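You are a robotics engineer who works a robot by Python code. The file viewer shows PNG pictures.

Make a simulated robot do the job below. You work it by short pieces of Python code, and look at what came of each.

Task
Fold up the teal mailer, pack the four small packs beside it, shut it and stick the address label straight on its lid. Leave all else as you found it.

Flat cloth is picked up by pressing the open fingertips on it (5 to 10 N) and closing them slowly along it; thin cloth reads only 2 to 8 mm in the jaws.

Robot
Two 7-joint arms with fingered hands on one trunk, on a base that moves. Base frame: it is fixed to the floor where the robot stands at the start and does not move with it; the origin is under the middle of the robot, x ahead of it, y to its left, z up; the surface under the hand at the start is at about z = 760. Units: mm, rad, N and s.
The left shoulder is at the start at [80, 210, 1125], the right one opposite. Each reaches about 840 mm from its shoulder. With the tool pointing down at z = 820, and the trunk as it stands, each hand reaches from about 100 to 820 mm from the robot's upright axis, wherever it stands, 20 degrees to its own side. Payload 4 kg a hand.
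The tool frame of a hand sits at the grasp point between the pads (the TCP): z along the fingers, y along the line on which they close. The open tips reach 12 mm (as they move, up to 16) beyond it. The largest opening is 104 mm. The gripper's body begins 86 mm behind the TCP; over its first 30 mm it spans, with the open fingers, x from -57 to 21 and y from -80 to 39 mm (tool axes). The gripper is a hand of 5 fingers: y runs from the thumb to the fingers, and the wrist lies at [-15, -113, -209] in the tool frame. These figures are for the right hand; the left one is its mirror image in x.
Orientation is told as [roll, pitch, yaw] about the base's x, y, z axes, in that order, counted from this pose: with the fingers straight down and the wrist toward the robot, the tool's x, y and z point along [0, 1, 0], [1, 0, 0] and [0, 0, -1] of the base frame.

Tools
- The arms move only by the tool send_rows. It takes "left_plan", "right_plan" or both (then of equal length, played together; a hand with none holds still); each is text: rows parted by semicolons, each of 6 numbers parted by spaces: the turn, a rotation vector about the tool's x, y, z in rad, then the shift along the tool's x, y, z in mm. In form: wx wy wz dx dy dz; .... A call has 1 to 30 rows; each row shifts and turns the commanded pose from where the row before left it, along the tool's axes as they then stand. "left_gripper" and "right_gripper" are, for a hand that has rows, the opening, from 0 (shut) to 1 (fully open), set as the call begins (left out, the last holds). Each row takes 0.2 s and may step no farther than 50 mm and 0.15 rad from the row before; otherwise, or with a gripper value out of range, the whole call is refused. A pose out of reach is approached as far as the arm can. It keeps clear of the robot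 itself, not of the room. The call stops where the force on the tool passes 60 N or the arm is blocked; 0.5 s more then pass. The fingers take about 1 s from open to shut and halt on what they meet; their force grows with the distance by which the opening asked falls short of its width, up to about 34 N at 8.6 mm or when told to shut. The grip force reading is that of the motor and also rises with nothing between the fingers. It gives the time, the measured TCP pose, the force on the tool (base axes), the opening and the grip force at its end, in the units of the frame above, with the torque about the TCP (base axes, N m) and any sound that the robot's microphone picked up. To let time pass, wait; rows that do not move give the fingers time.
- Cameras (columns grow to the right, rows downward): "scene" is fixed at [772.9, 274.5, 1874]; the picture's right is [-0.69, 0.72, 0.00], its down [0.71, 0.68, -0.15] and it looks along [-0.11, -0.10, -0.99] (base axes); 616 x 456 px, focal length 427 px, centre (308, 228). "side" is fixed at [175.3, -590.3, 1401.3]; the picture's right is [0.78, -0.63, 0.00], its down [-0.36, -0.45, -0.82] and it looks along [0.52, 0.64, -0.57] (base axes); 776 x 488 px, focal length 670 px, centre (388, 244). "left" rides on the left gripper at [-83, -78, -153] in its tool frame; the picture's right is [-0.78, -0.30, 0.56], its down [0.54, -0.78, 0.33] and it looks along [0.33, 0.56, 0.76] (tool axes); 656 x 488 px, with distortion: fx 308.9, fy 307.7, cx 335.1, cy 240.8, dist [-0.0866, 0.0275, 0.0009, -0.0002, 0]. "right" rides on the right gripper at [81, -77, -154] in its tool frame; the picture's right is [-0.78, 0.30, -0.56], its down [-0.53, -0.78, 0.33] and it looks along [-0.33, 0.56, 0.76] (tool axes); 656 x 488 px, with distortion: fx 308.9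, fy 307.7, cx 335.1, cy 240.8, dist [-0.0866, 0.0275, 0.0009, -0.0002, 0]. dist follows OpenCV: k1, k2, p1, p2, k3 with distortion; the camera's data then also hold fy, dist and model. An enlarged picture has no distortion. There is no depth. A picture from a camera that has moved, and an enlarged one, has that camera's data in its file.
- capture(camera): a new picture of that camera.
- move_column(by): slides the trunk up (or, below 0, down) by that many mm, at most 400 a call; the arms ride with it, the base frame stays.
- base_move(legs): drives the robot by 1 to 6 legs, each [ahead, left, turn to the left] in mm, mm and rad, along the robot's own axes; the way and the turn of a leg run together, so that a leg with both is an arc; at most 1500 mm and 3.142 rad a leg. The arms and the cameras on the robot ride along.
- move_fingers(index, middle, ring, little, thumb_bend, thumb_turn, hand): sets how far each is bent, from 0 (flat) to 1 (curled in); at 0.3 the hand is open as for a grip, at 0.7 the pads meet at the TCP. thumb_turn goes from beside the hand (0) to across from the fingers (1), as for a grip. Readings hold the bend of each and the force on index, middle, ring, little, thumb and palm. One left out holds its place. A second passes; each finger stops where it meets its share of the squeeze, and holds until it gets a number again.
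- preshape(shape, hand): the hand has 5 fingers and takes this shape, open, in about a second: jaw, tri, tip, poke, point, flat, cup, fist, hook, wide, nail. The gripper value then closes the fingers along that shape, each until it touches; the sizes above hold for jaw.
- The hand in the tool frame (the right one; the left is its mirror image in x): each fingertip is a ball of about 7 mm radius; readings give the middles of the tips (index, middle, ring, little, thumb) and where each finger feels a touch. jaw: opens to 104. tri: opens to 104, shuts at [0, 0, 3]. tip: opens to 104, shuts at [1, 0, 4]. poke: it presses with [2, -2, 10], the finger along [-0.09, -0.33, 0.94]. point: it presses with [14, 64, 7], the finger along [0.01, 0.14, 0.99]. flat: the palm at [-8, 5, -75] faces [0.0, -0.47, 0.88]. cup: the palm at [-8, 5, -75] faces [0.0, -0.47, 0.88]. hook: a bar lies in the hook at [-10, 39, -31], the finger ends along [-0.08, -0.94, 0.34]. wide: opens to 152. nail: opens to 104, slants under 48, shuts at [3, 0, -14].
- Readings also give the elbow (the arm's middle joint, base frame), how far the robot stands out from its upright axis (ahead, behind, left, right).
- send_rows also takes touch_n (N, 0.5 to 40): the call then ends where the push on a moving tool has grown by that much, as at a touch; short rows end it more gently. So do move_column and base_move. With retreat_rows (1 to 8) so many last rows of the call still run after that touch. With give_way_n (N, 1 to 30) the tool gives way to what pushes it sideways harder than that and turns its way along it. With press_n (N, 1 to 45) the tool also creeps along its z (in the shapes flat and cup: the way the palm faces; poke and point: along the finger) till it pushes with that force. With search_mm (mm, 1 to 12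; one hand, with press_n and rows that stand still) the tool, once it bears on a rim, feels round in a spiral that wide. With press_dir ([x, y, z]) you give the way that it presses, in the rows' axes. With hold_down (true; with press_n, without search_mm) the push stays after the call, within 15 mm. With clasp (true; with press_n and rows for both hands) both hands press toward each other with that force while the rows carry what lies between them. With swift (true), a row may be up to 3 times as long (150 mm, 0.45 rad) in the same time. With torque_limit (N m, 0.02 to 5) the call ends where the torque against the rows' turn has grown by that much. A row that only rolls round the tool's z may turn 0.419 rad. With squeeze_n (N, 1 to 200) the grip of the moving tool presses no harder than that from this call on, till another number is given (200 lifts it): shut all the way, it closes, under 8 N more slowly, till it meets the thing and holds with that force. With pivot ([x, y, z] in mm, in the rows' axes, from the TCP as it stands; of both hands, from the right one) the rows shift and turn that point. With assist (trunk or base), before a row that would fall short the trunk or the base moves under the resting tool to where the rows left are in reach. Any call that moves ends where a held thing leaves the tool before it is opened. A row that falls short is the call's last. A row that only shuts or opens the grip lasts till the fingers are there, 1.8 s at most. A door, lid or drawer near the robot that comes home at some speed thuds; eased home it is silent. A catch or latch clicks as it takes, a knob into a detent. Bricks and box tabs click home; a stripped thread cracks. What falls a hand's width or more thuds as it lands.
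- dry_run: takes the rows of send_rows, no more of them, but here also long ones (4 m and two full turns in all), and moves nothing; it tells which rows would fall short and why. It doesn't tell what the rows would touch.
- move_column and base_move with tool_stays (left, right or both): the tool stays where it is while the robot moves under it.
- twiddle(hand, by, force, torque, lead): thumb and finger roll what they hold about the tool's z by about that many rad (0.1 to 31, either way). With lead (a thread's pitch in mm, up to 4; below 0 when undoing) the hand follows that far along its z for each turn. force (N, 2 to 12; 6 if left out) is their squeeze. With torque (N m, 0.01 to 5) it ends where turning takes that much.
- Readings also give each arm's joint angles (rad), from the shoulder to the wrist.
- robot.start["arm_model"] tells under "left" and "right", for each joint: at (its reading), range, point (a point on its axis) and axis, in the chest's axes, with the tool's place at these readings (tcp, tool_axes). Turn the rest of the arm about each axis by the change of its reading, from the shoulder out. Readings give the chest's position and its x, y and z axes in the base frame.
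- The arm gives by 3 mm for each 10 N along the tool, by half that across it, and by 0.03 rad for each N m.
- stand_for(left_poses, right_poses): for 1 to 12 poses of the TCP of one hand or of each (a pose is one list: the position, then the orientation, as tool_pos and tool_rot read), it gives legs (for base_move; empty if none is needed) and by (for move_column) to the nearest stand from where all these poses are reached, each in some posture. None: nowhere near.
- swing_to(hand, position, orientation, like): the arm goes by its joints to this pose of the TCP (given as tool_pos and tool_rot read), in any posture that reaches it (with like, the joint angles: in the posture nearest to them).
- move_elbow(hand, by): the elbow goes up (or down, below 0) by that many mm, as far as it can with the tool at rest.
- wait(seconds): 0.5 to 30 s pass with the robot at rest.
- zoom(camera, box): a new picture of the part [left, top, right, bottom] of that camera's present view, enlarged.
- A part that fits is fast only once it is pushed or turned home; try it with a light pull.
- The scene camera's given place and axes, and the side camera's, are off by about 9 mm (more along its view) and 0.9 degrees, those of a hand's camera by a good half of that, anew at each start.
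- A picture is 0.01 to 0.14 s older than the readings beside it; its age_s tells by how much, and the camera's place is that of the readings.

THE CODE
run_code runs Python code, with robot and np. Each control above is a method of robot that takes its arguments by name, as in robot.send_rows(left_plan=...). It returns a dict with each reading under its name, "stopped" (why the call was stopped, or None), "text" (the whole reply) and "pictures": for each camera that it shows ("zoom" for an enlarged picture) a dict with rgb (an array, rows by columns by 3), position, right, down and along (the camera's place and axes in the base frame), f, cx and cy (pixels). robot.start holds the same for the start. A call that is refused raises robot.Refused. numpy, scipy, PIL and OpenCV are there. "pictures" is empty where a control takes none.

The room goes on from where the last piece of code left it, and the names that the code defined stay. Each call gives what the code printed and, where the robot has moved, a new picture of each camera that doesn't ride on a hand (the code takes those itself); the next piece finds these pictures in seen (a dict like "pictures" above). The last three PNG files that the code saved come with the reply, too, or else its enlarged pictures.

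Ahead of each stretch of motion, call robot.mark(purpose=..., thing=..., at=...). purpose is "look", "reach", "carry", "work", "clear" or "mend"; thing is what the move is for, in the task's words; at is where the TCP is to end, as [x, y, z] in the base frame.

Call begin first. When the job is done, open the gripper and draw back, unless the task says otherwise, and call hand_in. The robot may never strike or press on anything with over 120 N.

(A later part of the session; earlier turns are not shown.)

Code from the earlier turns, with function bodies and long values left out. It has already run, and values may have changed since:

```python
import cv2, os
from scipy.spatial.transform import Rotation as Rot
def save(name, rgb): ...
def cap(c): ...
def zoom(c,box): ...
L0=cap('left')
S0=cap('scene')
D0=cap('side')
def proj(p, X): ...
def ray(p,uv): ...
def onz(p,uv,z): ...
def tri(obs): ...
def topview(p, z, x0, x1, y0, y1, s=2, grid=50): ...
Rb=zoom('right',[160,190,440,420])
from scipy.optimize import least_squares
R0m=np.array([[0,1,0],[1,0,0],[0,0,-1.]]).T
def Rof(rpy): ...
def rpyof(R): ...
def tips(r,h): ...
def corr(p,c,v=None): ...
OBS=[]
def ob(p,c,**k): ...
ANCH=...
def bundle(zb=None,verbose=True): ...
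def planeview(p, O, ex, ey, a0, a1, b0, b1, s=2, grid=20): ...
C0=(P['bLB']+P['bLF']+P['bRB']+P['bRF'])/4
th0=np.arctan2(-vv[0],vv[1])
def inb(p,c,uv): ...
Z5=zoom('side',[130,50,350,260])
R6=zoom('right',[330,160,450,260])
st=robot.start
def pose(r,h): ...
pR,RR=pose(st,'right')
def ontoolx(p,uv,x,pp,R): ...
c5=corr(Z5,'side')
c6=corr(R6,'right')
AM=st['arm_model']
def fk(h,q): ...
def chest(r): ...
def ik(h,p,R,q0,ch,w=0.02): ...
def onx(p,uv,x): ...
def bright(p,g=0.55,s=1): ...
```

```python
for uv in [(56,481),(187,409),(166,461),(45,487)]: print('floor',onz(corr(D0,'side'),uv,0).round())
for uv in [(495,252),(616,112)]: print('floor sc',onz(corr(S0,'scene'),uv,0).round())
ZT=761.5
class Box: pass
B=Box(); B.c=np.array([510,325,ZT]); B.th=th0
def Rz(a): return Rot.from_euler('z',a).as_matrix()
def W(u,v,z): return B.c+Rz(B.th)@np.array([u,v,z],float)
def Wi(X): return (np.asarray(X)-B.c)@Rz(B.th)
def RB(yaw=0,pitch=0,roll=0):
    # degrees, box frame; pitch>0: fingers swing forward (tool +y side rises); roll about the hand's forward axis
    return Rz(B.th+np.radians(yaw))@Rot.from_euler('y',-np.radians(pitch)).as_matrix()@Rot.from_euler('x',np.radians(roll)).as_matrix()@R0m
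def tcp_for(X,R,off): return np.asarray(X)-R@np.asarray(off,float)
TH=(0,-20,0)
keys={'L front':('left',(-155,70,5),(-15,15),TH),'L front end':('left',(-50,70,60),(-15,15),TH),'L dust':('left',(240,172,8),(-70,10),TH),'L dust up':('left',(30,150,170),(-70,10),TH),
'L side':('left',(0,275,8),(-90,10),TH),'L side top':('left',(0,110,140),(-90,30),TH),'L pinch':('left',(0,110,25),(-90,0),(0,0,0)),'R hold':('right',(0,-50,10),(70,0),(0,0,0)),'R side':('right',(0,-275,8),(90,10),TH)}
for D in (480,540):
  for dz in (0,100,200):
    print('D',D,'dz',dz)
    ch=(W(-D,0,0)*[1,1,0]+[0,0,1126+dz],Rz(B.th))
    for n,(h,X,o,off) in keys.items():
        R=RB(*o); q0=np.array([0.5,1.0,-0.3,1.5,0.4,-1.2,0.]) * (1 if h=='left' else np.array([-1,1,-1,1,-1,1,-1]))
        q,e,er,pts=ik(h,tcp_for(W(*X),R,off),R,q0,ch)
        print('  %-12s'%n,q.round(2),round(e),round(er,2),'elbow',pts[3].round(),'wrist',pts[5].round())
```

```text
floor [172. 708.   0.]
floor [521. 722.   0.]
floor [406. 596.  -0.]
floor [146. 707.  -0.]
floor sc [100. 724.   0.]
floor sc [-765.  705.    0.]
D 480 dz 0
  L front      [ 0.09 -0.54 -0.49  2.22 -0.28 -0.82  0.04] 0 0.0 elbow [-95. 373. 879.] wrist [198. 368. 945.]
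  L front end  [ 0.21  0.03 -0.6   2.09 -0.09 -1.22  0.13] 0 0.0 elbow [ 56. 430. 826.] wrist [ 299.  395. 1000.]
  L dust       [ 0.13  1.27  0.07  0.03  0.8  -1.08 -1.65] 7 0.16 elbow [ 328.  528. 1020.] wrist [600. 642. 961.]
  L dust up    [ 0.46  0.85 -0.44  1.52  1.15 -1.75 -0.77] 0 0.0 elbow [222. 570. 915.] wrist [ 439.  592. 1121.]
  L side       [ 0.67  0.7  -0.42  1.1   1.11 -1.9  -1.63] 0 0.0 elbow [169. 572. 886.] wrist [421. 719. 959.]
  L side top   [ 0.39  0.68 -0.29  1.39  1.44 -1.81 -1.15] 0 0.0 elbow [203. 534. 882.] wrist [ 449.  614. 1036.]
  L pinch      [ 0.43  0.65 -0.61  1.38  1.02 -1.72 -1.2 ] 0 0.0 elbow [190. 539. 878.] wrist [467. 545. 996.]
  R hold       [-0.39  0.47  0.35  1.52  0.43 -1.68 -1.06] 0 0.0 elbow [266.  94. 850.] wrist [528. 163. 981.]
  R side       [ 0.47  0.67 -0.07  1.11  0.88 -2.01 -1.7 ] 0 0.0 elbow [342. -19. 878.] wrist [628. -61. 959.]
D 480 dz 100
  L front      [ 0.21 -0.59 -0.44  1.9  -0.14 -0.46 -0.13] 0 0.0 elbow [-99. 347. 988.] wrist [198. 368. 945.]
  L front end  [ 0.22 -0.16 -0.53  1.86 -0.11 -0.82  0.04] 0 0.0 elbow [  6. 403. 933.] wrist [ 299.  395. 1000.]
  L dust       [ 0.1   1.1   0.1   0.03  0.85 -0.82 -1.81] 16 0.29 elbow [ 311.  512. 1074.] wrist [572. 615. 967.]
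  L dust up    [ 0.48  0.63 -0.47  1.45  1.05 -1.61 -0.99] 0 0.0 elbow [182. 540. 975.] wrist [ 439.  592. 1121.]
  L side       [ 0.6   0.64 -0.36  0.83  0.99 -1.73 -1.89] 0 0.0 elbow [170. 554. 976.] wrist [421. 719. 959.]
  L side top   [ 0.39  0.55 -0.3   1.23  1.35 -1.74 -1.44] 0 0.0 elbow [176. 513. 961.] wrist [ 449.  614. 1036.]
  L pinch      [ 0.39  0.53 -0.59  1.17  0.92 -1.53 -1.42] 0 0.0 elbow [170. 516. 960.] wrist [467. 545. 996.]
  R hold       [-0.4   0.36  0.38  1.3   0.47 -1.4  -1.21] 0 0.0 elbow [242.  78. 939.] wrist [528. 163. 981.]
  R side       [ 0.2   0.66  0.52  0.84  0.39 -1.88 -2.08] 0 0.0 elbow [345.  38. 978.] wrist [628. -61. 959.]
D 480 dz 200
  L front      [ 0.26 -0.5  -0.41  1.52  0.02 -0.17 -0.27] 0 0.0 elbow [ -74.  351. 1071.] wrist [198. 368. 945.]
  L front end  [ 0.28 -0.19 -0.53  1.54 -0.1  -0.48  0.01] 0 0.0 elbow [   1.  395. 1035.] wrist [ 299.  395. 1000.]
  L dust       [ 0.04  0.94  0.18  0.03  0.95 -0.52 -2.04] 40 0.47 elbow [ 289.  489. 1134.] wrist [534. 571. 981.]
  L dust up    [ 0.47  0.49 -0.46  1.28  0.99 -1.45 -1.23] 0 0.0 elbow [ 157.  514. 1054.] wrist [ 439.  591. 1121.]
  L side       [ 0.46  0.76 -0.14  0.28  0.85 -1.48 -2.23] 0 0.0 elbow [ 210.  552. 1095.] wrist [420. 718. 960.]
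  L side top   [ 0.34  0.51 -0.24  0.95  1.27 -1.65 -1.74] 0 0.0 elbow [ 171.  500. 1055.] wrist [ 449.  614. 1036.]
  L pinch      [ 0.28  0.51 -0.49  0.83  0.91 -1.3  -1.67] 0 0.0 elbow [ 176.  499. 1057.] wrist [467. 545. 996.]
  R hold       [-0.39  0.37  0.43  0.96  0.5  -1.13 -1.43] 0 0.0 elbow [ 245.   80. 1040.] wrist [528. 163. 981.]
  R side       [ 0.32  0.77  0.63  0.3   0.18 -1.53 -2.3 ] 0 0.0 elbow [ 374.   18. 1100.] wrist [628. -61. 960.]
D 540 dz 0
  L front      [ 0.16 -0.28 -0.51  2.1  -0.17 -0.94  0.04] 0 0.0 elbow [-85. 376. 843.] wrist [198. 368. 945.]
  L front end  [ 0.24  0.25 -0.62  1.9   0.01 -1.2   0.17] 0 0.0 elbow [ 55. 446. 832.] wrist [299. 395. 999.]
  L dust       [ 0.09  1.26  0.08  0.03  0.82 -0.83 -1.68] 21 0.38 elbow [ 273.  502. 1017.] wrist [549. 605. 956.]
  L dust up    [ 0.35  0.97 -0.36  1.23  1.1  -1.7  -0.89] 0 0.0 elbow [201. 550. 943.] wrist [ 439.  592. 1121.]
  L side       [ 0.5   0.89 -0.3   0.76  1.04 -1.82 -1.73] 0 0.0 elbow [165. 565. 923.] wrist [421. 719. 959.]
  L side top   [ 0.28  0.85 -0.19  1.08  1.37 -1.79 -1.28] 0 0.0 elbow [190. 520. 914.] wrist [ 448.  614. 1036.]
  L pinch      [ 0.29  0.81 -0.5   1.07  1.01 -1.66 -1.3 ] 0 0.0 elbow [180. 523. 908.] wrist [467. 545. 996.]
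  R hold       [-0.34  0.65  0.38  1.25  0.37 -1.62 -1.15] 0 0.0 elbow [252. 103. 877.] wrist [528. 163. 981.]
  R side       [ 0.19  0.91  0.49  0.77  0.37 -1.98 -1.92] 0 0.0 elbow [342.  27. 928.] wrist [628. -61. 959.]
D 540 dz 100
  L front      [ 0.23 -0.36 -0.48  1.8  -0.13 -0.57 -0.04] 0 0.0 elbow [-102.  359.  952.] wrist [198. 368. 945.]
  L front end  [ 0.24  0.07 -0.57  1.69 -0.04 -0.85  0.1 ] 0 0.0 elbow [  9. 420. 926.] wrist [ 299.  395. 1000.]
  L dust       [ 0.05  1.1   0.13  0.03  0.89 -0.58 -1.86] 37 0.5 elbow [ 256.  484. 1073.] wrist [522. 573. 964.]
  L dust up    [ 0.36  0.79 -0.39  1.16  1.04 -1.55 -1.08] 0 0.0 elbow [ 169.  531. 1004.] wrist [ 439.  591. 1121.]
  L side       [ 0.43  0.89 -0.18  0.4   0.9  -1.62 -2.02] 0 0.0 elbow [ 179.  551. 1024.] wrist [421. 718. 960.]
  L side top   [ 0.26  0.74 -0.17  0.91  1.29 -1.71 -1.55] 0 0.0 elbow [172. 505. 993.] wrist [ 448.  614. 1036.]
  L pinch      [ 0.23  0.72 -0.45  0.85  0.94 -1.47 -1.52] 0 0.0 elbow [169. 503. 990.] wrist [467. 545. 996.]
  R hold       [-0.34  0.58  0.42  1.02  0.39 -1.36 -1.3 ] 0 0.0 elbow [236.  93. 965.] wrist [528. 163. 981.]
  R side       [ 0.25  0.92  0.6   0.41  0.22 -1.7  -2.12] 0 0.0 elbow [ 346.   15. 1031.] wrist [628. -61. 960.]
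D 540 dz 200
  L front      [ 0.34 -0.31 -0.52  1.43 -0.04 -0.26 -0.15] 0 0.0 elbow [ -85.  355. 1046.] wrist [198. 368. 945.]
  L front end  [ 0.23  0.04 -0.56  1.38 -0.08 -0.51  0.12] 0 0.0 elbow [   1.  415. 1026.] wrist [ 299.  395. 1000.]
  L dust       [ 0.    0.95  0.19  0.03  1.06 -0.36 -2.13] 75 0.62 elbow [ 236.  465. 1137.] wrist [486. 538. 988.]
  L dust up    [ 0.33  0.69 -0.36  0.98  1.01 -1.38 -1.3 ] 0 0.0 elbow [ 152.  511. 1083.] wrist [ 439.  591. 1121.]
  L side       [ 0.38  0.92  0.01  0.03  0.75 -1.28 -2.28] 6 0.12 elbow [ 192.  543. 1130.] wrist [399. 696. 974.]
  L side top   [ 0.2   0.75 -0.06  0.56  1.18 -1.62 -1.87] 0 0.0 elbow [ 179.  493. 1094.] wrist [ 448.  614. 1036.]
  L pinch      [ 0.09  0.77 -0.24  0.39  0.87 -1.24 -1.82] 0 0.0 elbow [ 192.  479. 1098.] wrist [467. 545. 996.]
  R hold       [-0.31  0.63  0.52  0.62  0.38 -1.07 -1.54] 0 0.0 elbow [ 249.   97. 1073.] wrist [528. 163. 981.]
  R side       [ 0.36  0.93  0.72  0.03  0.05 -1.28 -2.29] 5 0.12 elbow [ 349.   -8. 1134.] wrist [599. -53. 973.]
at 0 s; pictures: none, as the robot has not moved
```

```python
from scipy.spatial.transform import Slerp
from scipy.ndimage import gaussian_filter1d
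B.c=np.array([C0[0],C0[1],ZT]); B.th=th0
ST=dict(st)
def upd(r,show=True):
    for k,v in r.items():
        if k!='pictures': ST[k]=v
    if show: rep(r)
    return r
def rep(r=None):
    r=r or ST
    print('t',r.get('clock'),'stopped:',r.get('stopped'))
    known=set(st.keys())
    for k in r:
        if k not in known: print('  *',k,r[k])
    for h in ('left','right'):
        p,R=pose(ST,h); print(' ',h,'tcp',p,'box',Wi(p).round(1),'rpy',np.degrees(ST[h+'_tool_rot']).round(1),'F(box)',(np.array(ST[h+'_ft_force'])@Rz(B.th)).round(1),'w',ST[h+'_gripper_width'],'ff',ST[h+'_finger forces'],'\n      q',np.round(ST[h+'_joint angles'],2),'elbow',ST[h+'_elbow'])
def btips(h): return Wi(tips(ST,h)).round(1)
def densify(way):
    Ps=[way[0][0]];Rs=[way[0][1]]
    for (p0,Ra_),(p1,Rb_) in zip(way[:-1],way[1:]):
        w=Rot.from_matrix(Ra_.T@Rb_).as_rotvec(); n=max(1,int(np.ceil(max(np.linalg.norm(p1-p0)/1.0,np.linalg.norm(w)/.003))))
        for i in range(1,n+1): Ps.append(p0+(p1-p0)*i/n); Rs.append(Ra_@Rot.from_rotvec(w*i/n).as_matrix())
    return np.array(Ps),Rot.from_matrix(np.array(Rs))
def smoothpath(way,rnd):
    Ps,Rs=densify(way)
    if rnd and len(Ps)>4:
        q=Rs.as_quat()
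        for i in range(1,len(q)):
            if q[i]@q[i-1]<0: q[i]*=-1
        A=np.c_[Ps,q]; k=min(int(3*rnd),len(A)-1)
        Ap=np.r_[2*A[0]-A[k:0:-1],A,2*A[-1]-A[-2:-k-2:-1]]
        A2=gaussian_filter1d(Ap,min(rnd,k/3),axis=0,truncate=3)[k:-k]; A2[0]=A[0];A2[-1]=A[-1]
        Ps=A2[:,:3]; Rs=Rot.from_quat(A2[:,3:])
    return Ps,Rs
def cost(Ps,Rs,mm,rad):
    d=np.linalg.norm(np.diff(Ps,axis=0),axis=1)/mm; a=(Rs[:-1].inv()*Rs[1:]).magnitude()/rad
    return np.r_[0,np.cumsum(np.maximum(np.maximum(d,a),1e-6))]
def sample(Ps,Rs,s,n,ease):
    w=np.ones(n)
    if ease and n>=4: w[0]=w[-1]=.5
    t=np.clip(np.r_[0,np.cumsum(w)]/w.sum()*s[-1],0,s[-1])
    return np.stack([np.interp(t,s,Ps[:,i]) for i in range(3)],1), Slerp(s,Rs)(t).as_matrix()
def torows(Ps,Rs):
    return [np.r_[Rot.from_matrix(Rs[i].T@Rs[i+1]).as_rotvec(),Rs[i].T@(Ps[i+1]-Ps[i])] for i in range(len(Ps)-1)]
def txt(rows): return '; '.join(' '.join('%.5f'%x for x in r) for r in rows)
CMD={}
def cur(h): return CMD.get(h) or pose(ST,h)
def plan(mm=40,rad=.13,rnd=15,ease=True,n=None,**ways):
    D={}
    for h,way in ways.items():
        Ps,Rs=smoothpath([cur(h)]+[(np.array(p,float),R) for p,R in way],rnd); D[h]=(Ps,Rs,cost(Ps,Rs,mm,rad))
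    N=max(int(np.ceil(d[2][-1])) for d in D.values()); N=max(N,1)
    if ease and N>=3: N+=1
    if n: N=max(N,n)
    return {h:sample(*D[h],N,ease) for h in D}
def check(pl,verbose=True):
    for h,(Ps,Rs) in pl.items():
        q=np.array(ST[h+'_joint angles']); out=[]
        for p,R in zip(Ps,Rs):
            q,e,er,pts=ik(h,p,R,q,chest(ST)); out.append((e,er,pts[3][1],pts[5][1],pts[3][2]))
        out=np.array(out); print(h,len(Ps)-1,'rows; max err',out[:,0].max().round(1),out[:,1].max().round(2),'elbow ymax',out[:,2].max().round(),'wrist ymax',out[:,3].max().round(),'elbow zmin',out[:,4].min().round(),'q end',q.round(2))
    r=robot.dry_run(**{h+'_plan':txt(torows(*pl[h])[:30]) for h in pl}); print(r['text'])
def run(pl,show=True,still=0,keep=False,**kw):
    rows={h:torows(*pl[h])+[np.zeros(6)]*still for h in pl}; N=len(next(iter(rows.values())))
    for i in range(0,N,30):
        r=robot.send_rows(**{h+'_plan':txt(rows[h][i:i+30]) for h in rows},**kw); upd(r,False)
        if r['stopped']: break
    for h in pl:
        CMD.pop(h,None)
        if keep and not r['stopped']: CMD[h]=(pl[h][0][-1],pl[h][1][-1])
    if show: rep(r)
    return r
robot.mark(purpose='reach',thing='teal mailer',at=[455,116,1039])
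r=upd(robot.base_move(legs=[[30,170,0]])); print(r['text'])
```

```text
t 2.1 stopped: None
  left tcp [ 486.9  512.3 1007.8] box [-35.7 176.2 246.3] rpy [-0.1  0.1  0.1] F(box) [ 0.5 -0.2 -0.1] w 103.8 ff [0.0, 0.0, 0.0, 0.0, 0.1, 0.0] 
      q [ 0.92  1.01 -0.5   1.91  0.81 -2.01  0.16] elbow [247.4, 583.0, 948.8]
  right tcp [ 453.5  117.5 1038.9] box [-169.5 -196.8  277.4] rpy [-0.1  0.1 -0.1] F(box) [ 0.6 -0.7 -0.9] w 103.6 ff [0.0, 0.0, 0.0, 0.1, 0.1, 0.0] 
      q [-1.09  1.17  0.6   1.98 -1.07 -2.01 -0.34] elbow [224.2, 206.5, 991.2]
clock: 2.1
left_tool_pos: [486.9, 512.3, 1007.8]
left_tool_rot: [-0.001, 0.002, 0.001]
left_ft_force: [0.5, -0.1, -0.1]
left_wrist_torque: [-0.01, -0.01, 0.0]
left_gripper_width: 103.8
left_finger_force: 0.1
left_shape: jaw
left_bend: [0.3, 0.3, 0.3, 0.3, 0.3, 0.97]
left_finger forces: [0.0, 0.0, 0.0, 0.0, 0.1, 0.0]
left_fingertips: [[-5.1, 57.9, 2.6], [10.6, 59.0, 3.6], [28.3, 59.5, 0.2], [43.2, 56.7, -19.3], [-0.4, -59.3, 2.0]]
left_joint angles: [0.923, 1.011, -0.497, 1.913, 0.808, -2.014, 0.164]
left_elbow: [247.4, 583.0, 948.8]
right_tool_pos: [453.5, 117.5, 1038.9]
right_tool_rot: [-0.002, 0.002, -0.001]
right_ft_force: [0.8, -0.5, -0.9]
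right_wrist_torque: [0.0, 0.03, -0.03]
right_gripper_width: 103.6
right_finger_force: 0.0
right_shape: jaw
right_bend: [0.3, 0.3, 0.3, 0.3, 0.3, 0.97]
right_finger forces: [0.0, 0.0, 0.0, 0.1, 0.1, 0.0]
right_fingertips: [[5.7, 58.0, 2.8], [-10.6, 59.5, 3.8], [-27.7, 58.8, 0.0], [-43.7, 57.4, -19.1], [0.2, -59.6, 1.7]]
right_joint angles: [-1.093, 1.168, 0.595, 1.981, -1.072, -2.014, -0.337]
right_elbow: [224.2, 206.5, 991.2]
trunk travel left (down, up): [-500.0, 340.0]
robot x, y, heading: [29.6, 170.8, -0.003]
stands out: [534.0, 270.0, 481.0, 296.0]
chest position: [31.8, 173.7, 1124.4]
chest axes: [[1.0, 0.0001, -0.0022], [-0.0001, 1.0, -0.0014], [0.0022, 0.0014, 1.0]]
at 2 s; pictures: scene, side
```

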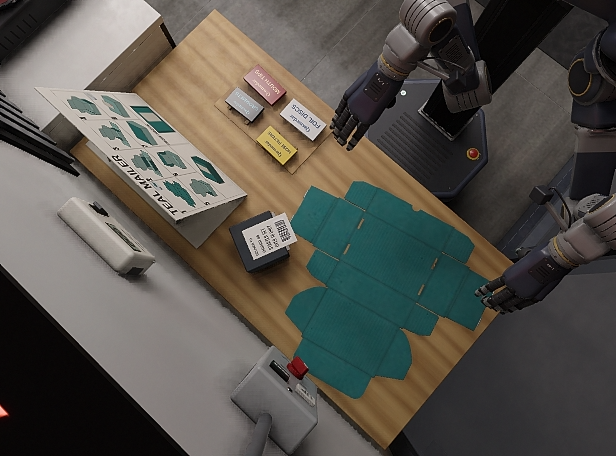

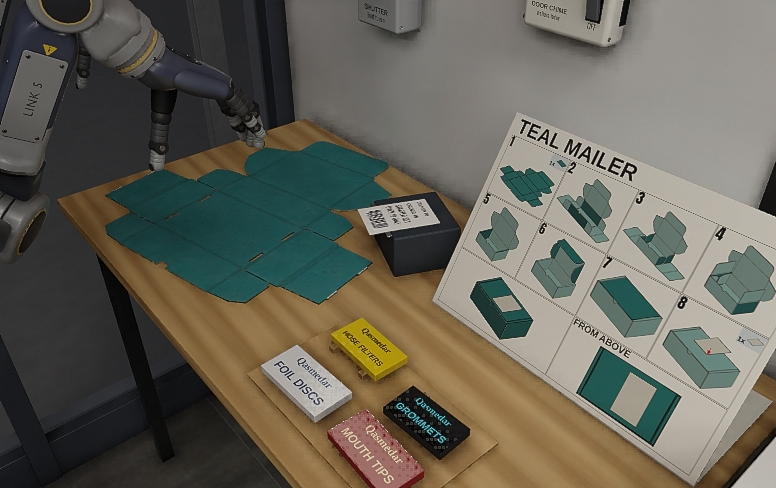

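```python
Lc=zoom('left',[370,20,656,300]); Rc=zoom('right',[0,60,340,440]); Rd=zoom('right',[220,60,520,330])
ST1=dict(ST)
```

```text
at 2 s; pictures: 034_zoom.png, 035_zoom.png, 036_zoom.png
```

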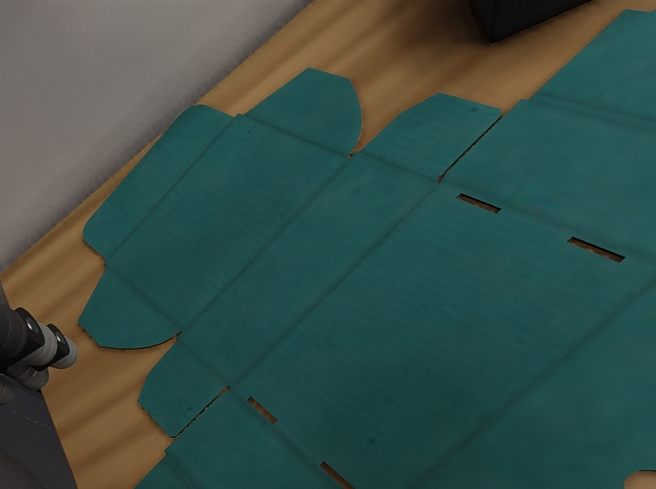

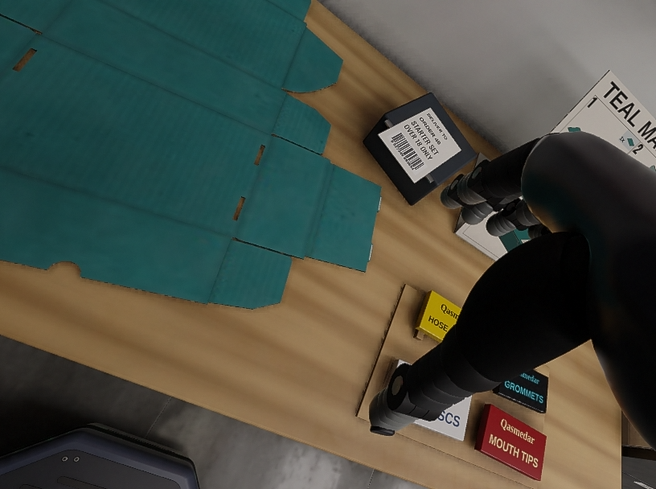

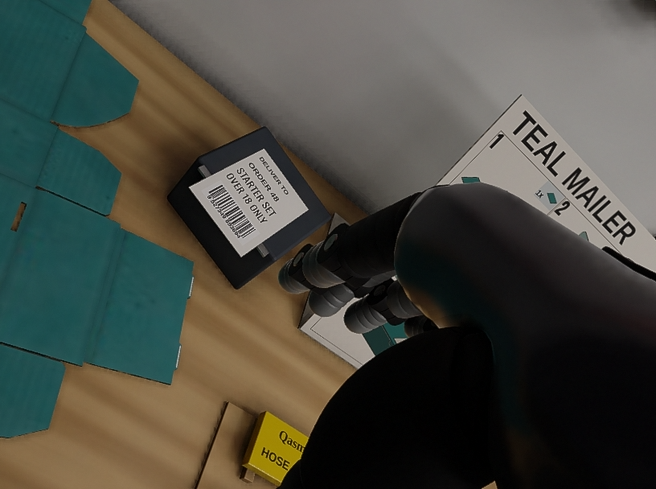

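```python
Z7=zoom('side',[135,95,285,190]); S5=zoom('scene',[310,85,410,160]); S6=zoom('scene',[455,255,555,330])
for p,c,h in [(Z7,'side','right'),(S5,'scene','right'),(S6,'scene','left')]: print(proj(corr(p,c),tips(ST,h)).round())
```

```text
[[569. 220.]
 [608. 245.]
 [639. 256.]
 [659. 207.]
 [118. 364.]]
[[243. 378.]
 [204. 349.]
 [168. 310.]
 [138. 253.]
 [473. 121.]]
[[148. 235.]
 [182. 272.]
 [227. 312.]
 [295. 341.]
 [394. -15.]]
at 2 s; pictures: 037_zoom.png, 038_zoom.png, 039_zoom.png
```

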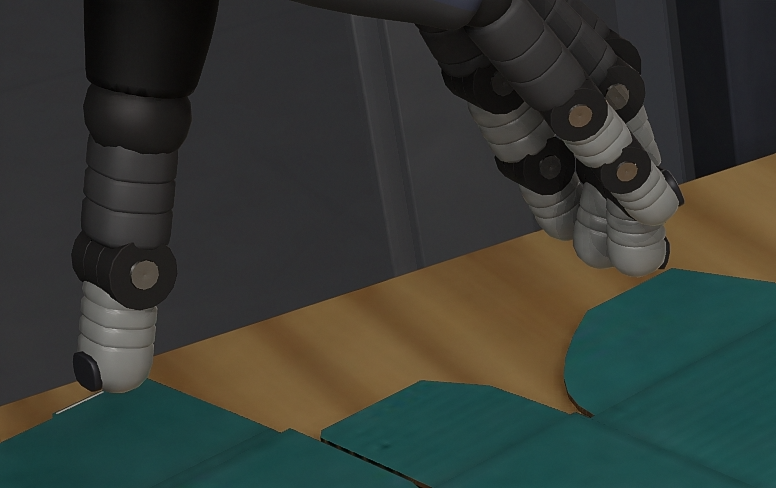

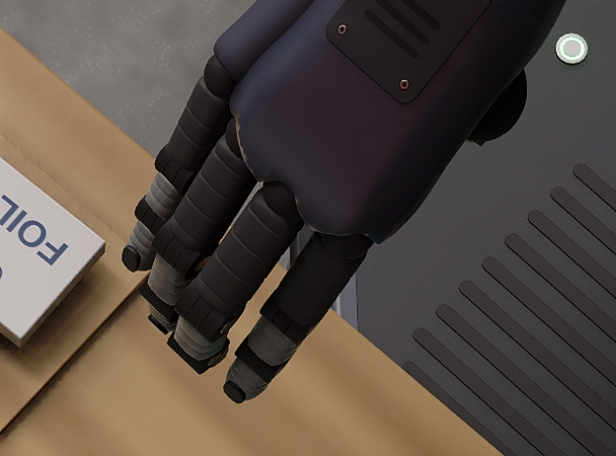

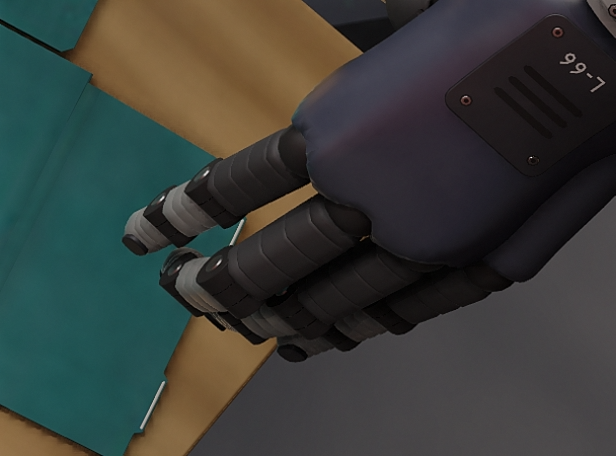

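```python
ob(Lc,'left',bRB=(478.5,203.5),bRF=(596,250),bLB=(262.5,410.5),bRD=(308,67),bRIf=(625,10))
ob(Rc,'right',bLF=(26,60),bRF=(240,208),bRB=(260,155),bRIn=(366,271),bRIf=(380,186),bRFe=(280,303),rFL=(491,404),rFR=(546,436),rNL=(483,445))
ob(Rd,'right',lFL=(190,187),lFR=(240,257),lBR=(308,208),lBL=(264,148),bRIn=(171,384),bRIf=(193,262),bRD=(139,80))
TL1=tips(ST,'left');TR1=tips(ST,'right')
ANCH+=[(Z7,'side',TR1[4],(117,360),1.5),(Z7,'side',TR1[2],(637,250),1.5),(S5,'scene',TR1[0],(243,383),1.5),(S5,'scene',TR1[3],(140,255),1.5),(S6,'scene',TL1[0],(143,234),1.5),(S6,'scene',TL1[3],(295,344),1.5)]
P=bundle()
C0=(P['bLB']+P['bLF']+P['bRB']+P['bRF'])/4
vv=P['bLB']+P['bLF']-P['bRB']-P['bRF']; th0=np.arctan2(-vv[0],vv[1]); print(C0,np.degrees(th0))
ZT=C0[2]-3; B.c=np.array([C0[0],C0[1],ZT]); B.th=th0
RH=RB(70,0); RL=RB(-8,0)
pl=plan(right=[(W(-30,-100,170),RB(40,0)),(W(5,-45,35),RH)],left=[(W(-140,70,60),RL)])
check(pl)
```

```text
zb 763.5351144162934 rms 3.7799606646120028
scene [-0.31 -0.74  0.06] [-0.2 -9.4 12.7]
side [ 0.31 -0.31 -0.27] [-1.6 -0.5 -8.8]
left [-0.16  0.2   0.34] [-8.6 -2.   4. ]
right [ 0.05 -0.44 -0.21] [1.2 7.7 2.5]
side [ 0.8 -4. ]
scene [ 4.9 -0.4]
scene [-0.5 -0.8]
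scene [-0.6  0.7]
left [-1.  -7.5]
right [ -0.8 -10.2]
right [-2.6  2.9]
side [1.  0.5]
side [0.3 2.9]
scene [-0.2 -3.4]
scene [-1.8 -0.3]
scene [5.  0.4]
scene [-0.6 -4. ]
[567.03 351.03 763.66] 14.814331803419996
right 13 rows; max err 0.0 0.0 elbow ymax 237.0 wrist ymax 195.0 elbow zmin 1007.0 q end [-0.81  1.23  1.29  0.74 -0.49 -1.39 -1.45]
left 13 rows; max err 0.0 0.0 elbow ymax 615.0 wrist ymax 527.0 elbow zmin 910.0 q end [ 1.43  0.76 -1.81  2.29  0.3  -1.51  0.85]
every row is in reach
left fingertips at the last pose, as now bent (base frame): [[471.0, 383.0, 820.0], [470.0, 400.0, 819.0], [469.0, 417.0, 823.0], [464.0, 431.0, 841.0], [354.0, 375.0, 820.0]]
right fingertips at the last pose, as now bent (base frame): [[581.0, 367.0, 794.0], [598.0, 367.0, 793.0], [615.0, 365.0, 797.0], [630.0, 362.0, 816.0], [576.0, 250.0, 795.0]]
at 2 s; pictures: scene, side
```

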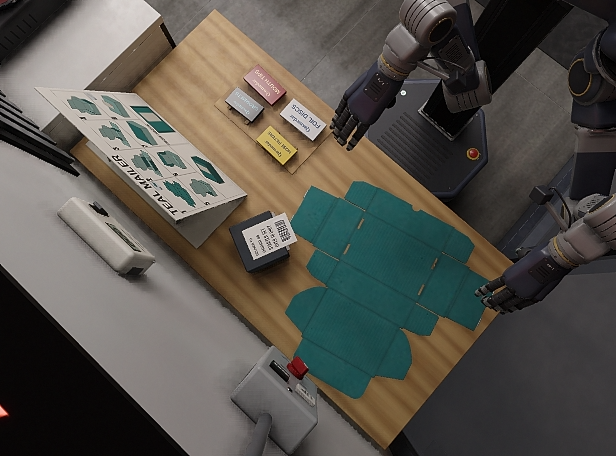

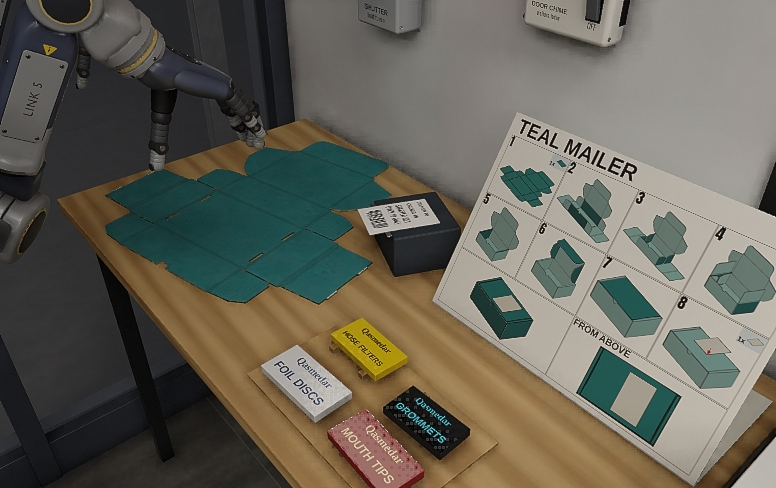

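```python
bad=[(c,n,np.round(proj(corr(p,c),P[n])-uv,1)) for p,c,n,uv in OBS if np.linalg.norm(proj(corr(p,c),P[n])-uv)>4]; print(bad)
OBS=[o for o in OBS if np.linalg.norm(proj(corr(o[0],o[1]),P[o[2]])-o[3])<=6]
P=bundle(verbose=False)
C0=(P['bLB']+P['bLF']+P['bRB']+P['bRF'])/4; print(C0)
ZT=C0[2]-3; B.c=np.array([C0[0],C0[1],ZT])
robot.mark(purpose='reach',thing='teal mailer front wall',at=list(W(-135,70,60)))
r=upd(robot.preshape(shape='nail',hand='left'),False); print(r['left_fingertips'],r['left_bend'],r['left_gripper_width'])
pl=plan(right=[(W(-30,-100,170),RB(40,0)),(W(5,-45,35),RH)],left=[(W(-135,70,60),RL)])
r=run(pl,left_gripper=0.3,right_gripper=0.75)
print(r['left_fingertips'],r['left_bend'],r['right_fingertips'],r['stands out'],r['chest position'])
Le=cap('left'); Re=cap('right'); save('a.png',bright(Le,.7,1.6)); save('b.png',bright(Re,.7,1.6))
```

```text
[('right', 'bLF', array([-50.8,  60.7])), ('right', 'rNL', array([-1.4,  3.9]))]
[566.83 351.22 763.45]
[[-0.6, 58.3, 2.7], [8.6, -2.6, -46.3], [24.9, -6.7, -52.6], [36.1, -9.2, -55.9], [-0.4, -59.3, 2.0]] [0.31, 0.92, 0.94, 0.93, 0.33, 0.97] 97.7
t 7.1 stopped: None
  * left joints allow a turn about the tool's z of [4.189, -0.698]
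  * right joints allow a turn about the tool's z of [2.443, -0.524]
  left tcp [417.7 383.2 822.8] box [-136.    69.    62.4] rpy [-0.4 -0.1  6.9] F(box) [-0.4 -1.1 -0.4] w 30.7 ff [0.1, 0.1, 0.1, 0.1, 0.1, 0.0] 
      q [ 1.3  -0.08 -1.24  2.29 -0.09 -1.61  0.  ] elbow [83.1, 355.8, 826.5]
  right tcp [582.5 309.2 797.6] box [  4.4 -44.6  37.2] rpy [ 0.1  0.  84.7] F(box) [ 0.1 -0.2 -0.5] w 79.8 ff [0.0, 0.1, 0.0, 0.0, 0.0, 0.1] 
      q [-0.79  1.15  1.07  0.77 -0.29 -1.44 -1.38] elbow [283.7, 166.2, 994.9]
[[-1.8, 23.4, -13.8], [8.7, -4.1, -46.9], [24.7, -6.3, -54.8], [36.2, -8.0, -62.3], [-1.3, -23.4, -15.0]] [0.7, 0.93, 0.95, 0.96, 0.5, 1.0] [[6.1, 46.2, 4.1], [-11.1, 45.2, 3.9], [-26.6, 47.1, -0.2], [-43.1, 46.5, -14.8], [-0.3, -47.1, 3.2]] [617.0, 270.0, 291.0, 300.0] [31.9, 173.2, 1124.4]
at 7 s; pictures: scene, side, a.png, b.png
```

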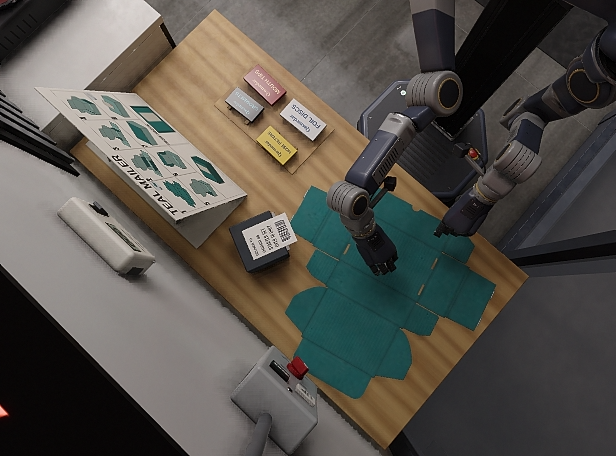

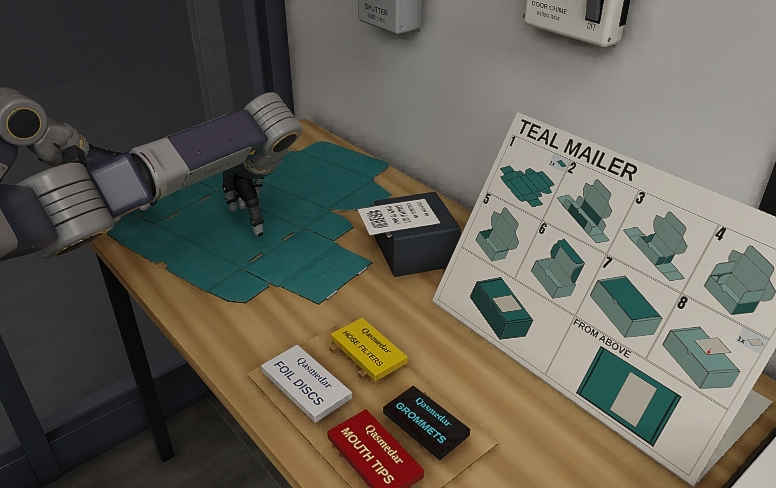

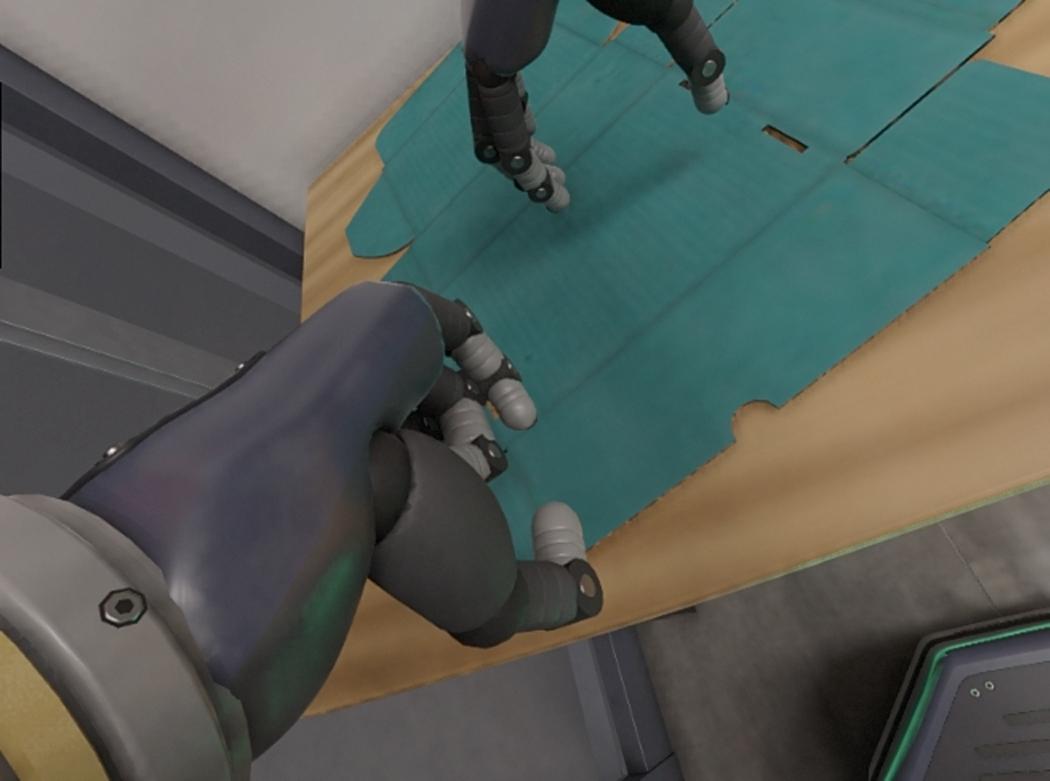

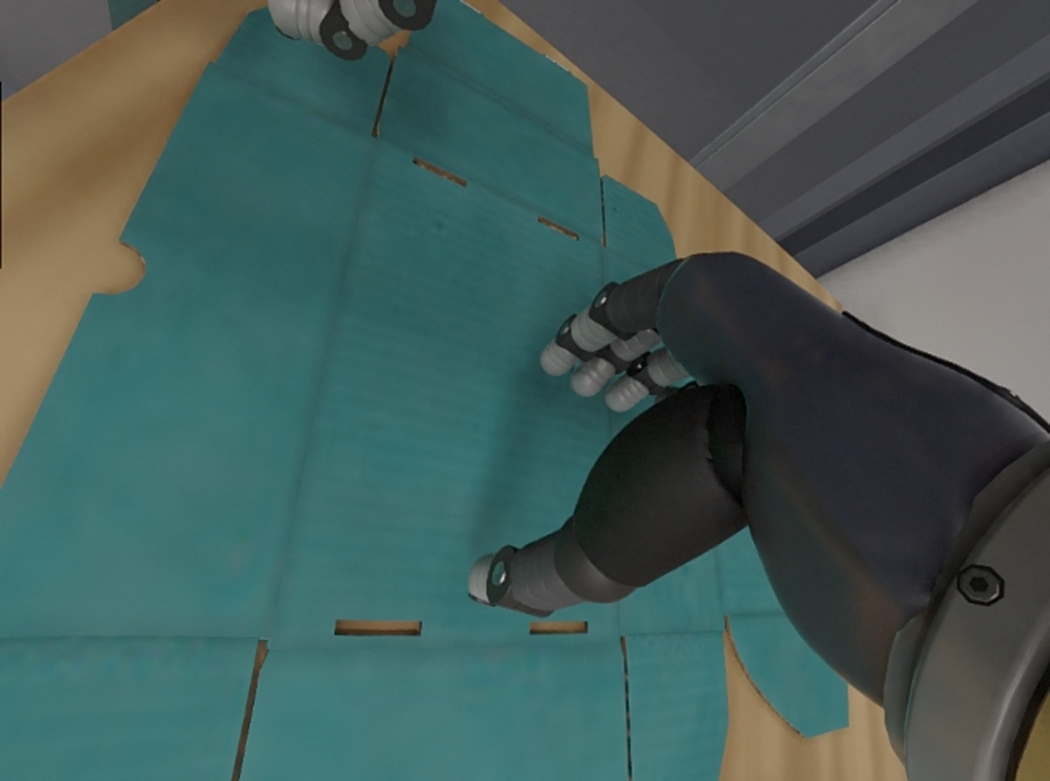

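```python
pL,RLm=pose(ST,'left'); ce=corr(Le,'left')
for n,uv,x in [('thumb IP',(587,588),-11),('thumb tip',(556,527),-1.3),('idx DIP',(507,371),-10),('idx tip',(517,409),-1.8),('idx PIP',(467,316),-11)]: print(n,ontoolx(ce,np.array(uv)/1.6,x,pL,RLm).round(1))
print(proj(ce,tips(ST,'left'))*1.6, proj(ce,tips(ST,'right'))*1.6, proj(corr(Re,'right'),tips(ST,'right'))*1.6)
for n,p,c,uv in [('RF',Le,'left',(784,139)),('notchR',Le,'left',(778,407)),('notchL',Le,'left',(735,441)),('RF',Re,'right',(378,628)),('RB',Re,'right',(558,628)),('LF',Re,'right',(440,172)),('LB',Re,'right',(558,229)),('notchR',Re,'right',(94,293)),('notchL',Re,'right',(120,240))]:
    print(n,c,Wi(onz(corr(p,c),np.array(uv)/1.6,ZT+3)).round(1))
S7=zoom('scene',[400,170,500,245]); L7=zoom('left',[290,220,410,410])
```

```text
thumb IP [-11.  -45.9 -26.2]
thumb tip [ -1.3 -21.5 -12.9]
idx DIP [-10.   34.  -25.5]
idx tip [ -1.8  27.  -12.1]
idx PIP [-11.   51.3 -42.7]
[[516.98 415.28]
 [451.8  476.33]
 [397.35 502.83]
 [352.96 521.56]
 [554.54 531.87]] [[555.28 204.  ]
 [552.14 183.08]
 [542.06 163.52]
 [525.77 129.38]
 [707.97 102.07]] [[553.55 361.27]
 [583.2  384.39]
 [615.91 396.68]
 [665.49 407.23]
 [490.05 581.48]]
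RF left [ -36.8 -107.4    3. ]
notchR left [-144.9  -11.9    3. ]
notchL left [-145.4   10.8    3. ]
RF right [ -37.8 -104.9    3. ]
RB right [  38.4 -105.3    3. ]
LF right [-36.9 110.1   3. ]
LB right [ 39. 109.   3.]
notchR right [-146.2   -8.     3. ]
notchL right [-146.   14.    3.]
at 7 s; pictures: 047_zoom.png, 048_zoom.png
```

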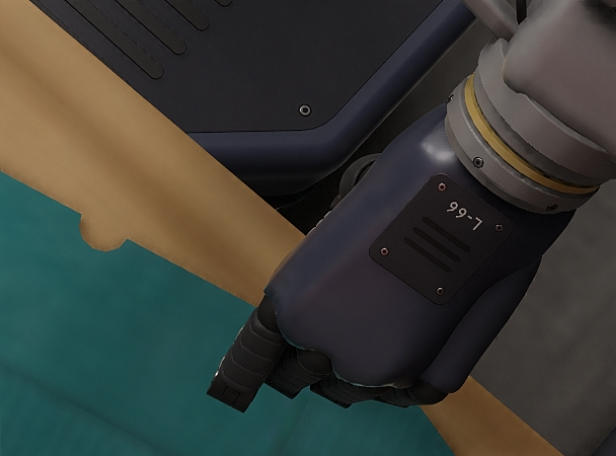

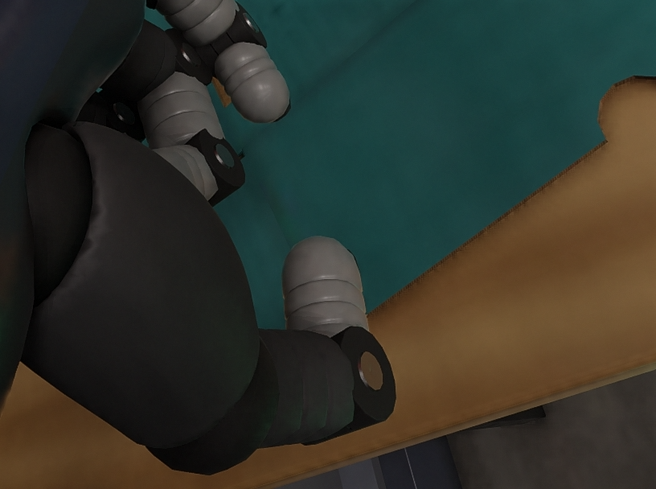

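```python
def off(h,i): return np.array(ST[h+'_fingertips'][i],float)
RL=RB(-5,8); oT=off('left',4)
robot.mark(purpose='reach',thing='teal mailer front wall',at=list(tcp_for(W(-160,66,14),RL,oT)))
pl=plan(mm=20,right=[(W(5,-45,19),RH)],left=[(tcp_for(W(-160,66,14),RL,oT),RL)])
r=run(pl,show=False)
robot.mark(purpose='work',thing='teal mailer base, held down',at=list(W(5,-45,13)))
Z6r='0 0 0 0 0 0'
r=upd(robot.send_rows(right_plan=';'.join([Z6r]*4),press_n=16,hold_down=True)); print(r['text'][:300]); print(btips('right'),btips('left'))
```

```text
t 11.4 stopped: None
  * left_mean force [0.1, -0.19, -0.05]
  * right_mean force [-1.11, 0.21, 10.98]
  * right_still pressing with 16
  * right_touch [None, [-8.6, 45.0, 10.5], None, None, [3.9, -54.0, 11.5]]
  * right joints allow a turn about the tool's z of [2.269, -0.349]
  left tcp [418.6 378.8 762.5] box [-136.2   64.6    2.1] rpy [ 0.3 -8.1  9.7] F(box) [-0.2  0.8  0.2] w 30.7 ff [0.0, 0.0, 0.0, 0.0, 0.1, 0.0] 
      q [ 1.19 -0.62 -0.85  2.19 -0.17 -0.99 -0.42] elbow [26.2, 214.3, 889.8]
  right tcp [583.1 310.4 774.2] box [  5.3 -43.6  13.8] rpy [-0.1 -0.6 84.8] F(box) [-3.8  0.1 16. ] w 78.4 ff [0.0, 8.2, 0.1, 0.0, 7.8, 0.1] 
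      q [-0.77  1.12  1.07  0.7  -0.26 -1.37 -1.4 ] elbow [287.4, 159.4, 983.5]
clock: 11.4
left_tool_pos: [418.6, 378.8, 762.5]
left_tool_rot: [0.006, -0.142, 0.169]
left_ft_force: [-0.4, 0.7, 0.2]
left_mean force: [0.1, -0.19, -0.05]
left_wrist_torque: [-0.02, -0.04, 0.0]
left_gripper_width: 30.7
left_finger_force: 0.0
left_shape: nail
left_bend: [0.7, 0.93, 0.95, 0.96, 0.5, 
[[ 15.4   1.9  10.1]
 [ 31.   -4.3  10.7]
 [ 46.4  -8.5  14.4]
 [ 61.6 -14.8  29.1]
 [-10.6 -88.4  10.3]] [[-115.3   60.8   19. ]
 [-146.2   73.9   48. ]
 [-148.    90.1   55.6]
 [-149.7  101.7   62.8]
 [-161.6   65.4   13.6]]
at 11 s; pictures: scene, side
```

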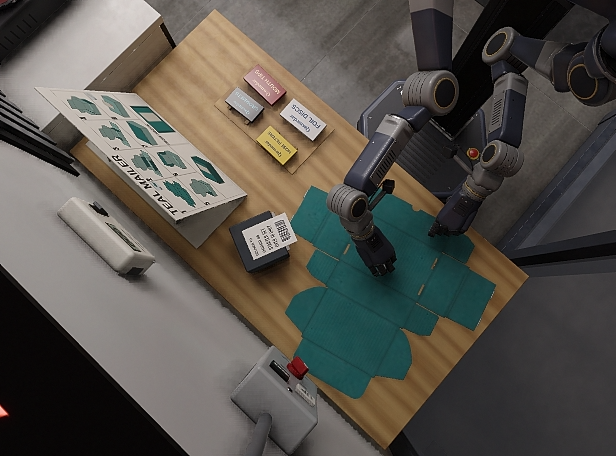

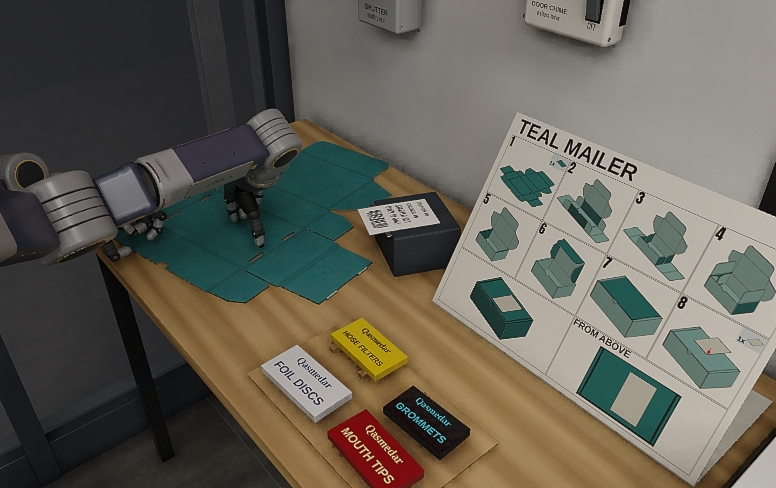

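```python
def bdir(v): return Rz(B.th)@np.array(v,float)
def tdir(h,v): return pose(ST,h)[1].T@bdir(v)
def lin(h,v,n): d=tdir(h,v)/n; return [np.r_[0,0,0,d]]*n
ZR=[np.zeros(6)]
def extra(r):
    for k in r:
        if 'sound' in k or 'heard' in k: print('SOUND',r[k])
robot.mark(purpose='work',thing='teal mailer front wall',at=list(pose(ST,'left')[0]+bdir([18,0,-4])))
r=upd(robot.send_rows(left_plan=txt(ZR*2),press_n=3,press_dir=list(tdir('left',[0,0,-1])))); print(btips('left')[4])
r=upd(robot.send_rows(left_plan=txt(lin('left',[18,0,0],6)),touch_n=7)); print(btips('left')[4])
L8=zoom('left',[290,220,450,410]); Z8=zoom('side',[90,205,200,280])
```

```text
t 12.3 stopped: None
  * left_mean force [-0.16, -0.09, 0.02]
  * right_mean force [-3.26, -1.73, 16.33]
  * right_still pressing with 16
  * right_touch [None, [-7.7, 45.8, 11.9], None, None, [3.8, -53.1, 10.4]]
  * left joints allow a turn about the tool's z of [4.712, -0.698]
  left tcp [419.3 379.  760.4] box [-135.5   64.6   -0. ] rpy [ 0.3 -8.1  9.6] F(box) [-0.2  0.4  0. ] w 30.7 ff [0.0, 0.1, 0.0, 0.0, 0.1, 0.1] 
      q [ 1.18 -0.62 -0.84  2.18 -0.16 -0.98 -0.42] elbow [23.6, 213.1, 890.1]
  right tcp [581.9 309.9 774.7] box [  4.  -43.8  14.3] rpy [-0.3 -0.9 84.8] F(box) [-3.1 -0.3 15.7] w 77.3 ff [0.0, 9.4, 0.0, 0.0, 6.4, 0.0] 
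      q [-0.77  1.12  1.07  0.71 -0.26 -1.37 -1.4 ] elbow [284.2, 159.4, 987.3]
[-160.8   65.5   11.5]
t 14.8 stopped: None
  * right_still pressing with 16
  * right_touch [[10.1, 44.6, 11.8], [-7.5, 41.9, 11.3], None, None, [3.5, -45.8, 12.2]]
  * left joints allow a turn about the tool's z of [4.538, -0.524]
  left tcp [437.4 385.1 759.4] box [-116.5   65.8   -1. ] rpy [ 0.3 -8.1  9.7] F(box) [-0.5  0.  -0.1] w 30.7 ff [0.1, 0.0, 0.0, 0.1, 0.0, 0.0] 
      q [ 1.27 -0.55 -0.94  2.14 -0.18 -1.02 -0.39] elbow [44.9, 228.4, 875.5]
  right tcp [584.1 307.5 775.1] box [  5.5 -46.7  14.7] rpy [-0.4 -0.1 84.5] F(box) [-1.5 -3.2 17.4] w 72.9 ff [4.2, 1.0, 0.0, 0.1, 11.7, 0.0] 
      q [-0.77  1.12  1.06  0.71 -0.27 -1.37 -1.39] elbow [287.5, 160.4, 987.1]
[-141.8   66.7   10.5]
at 15 s; pictures: scene, side, 054_zoom.png, 055_zoom.png
```

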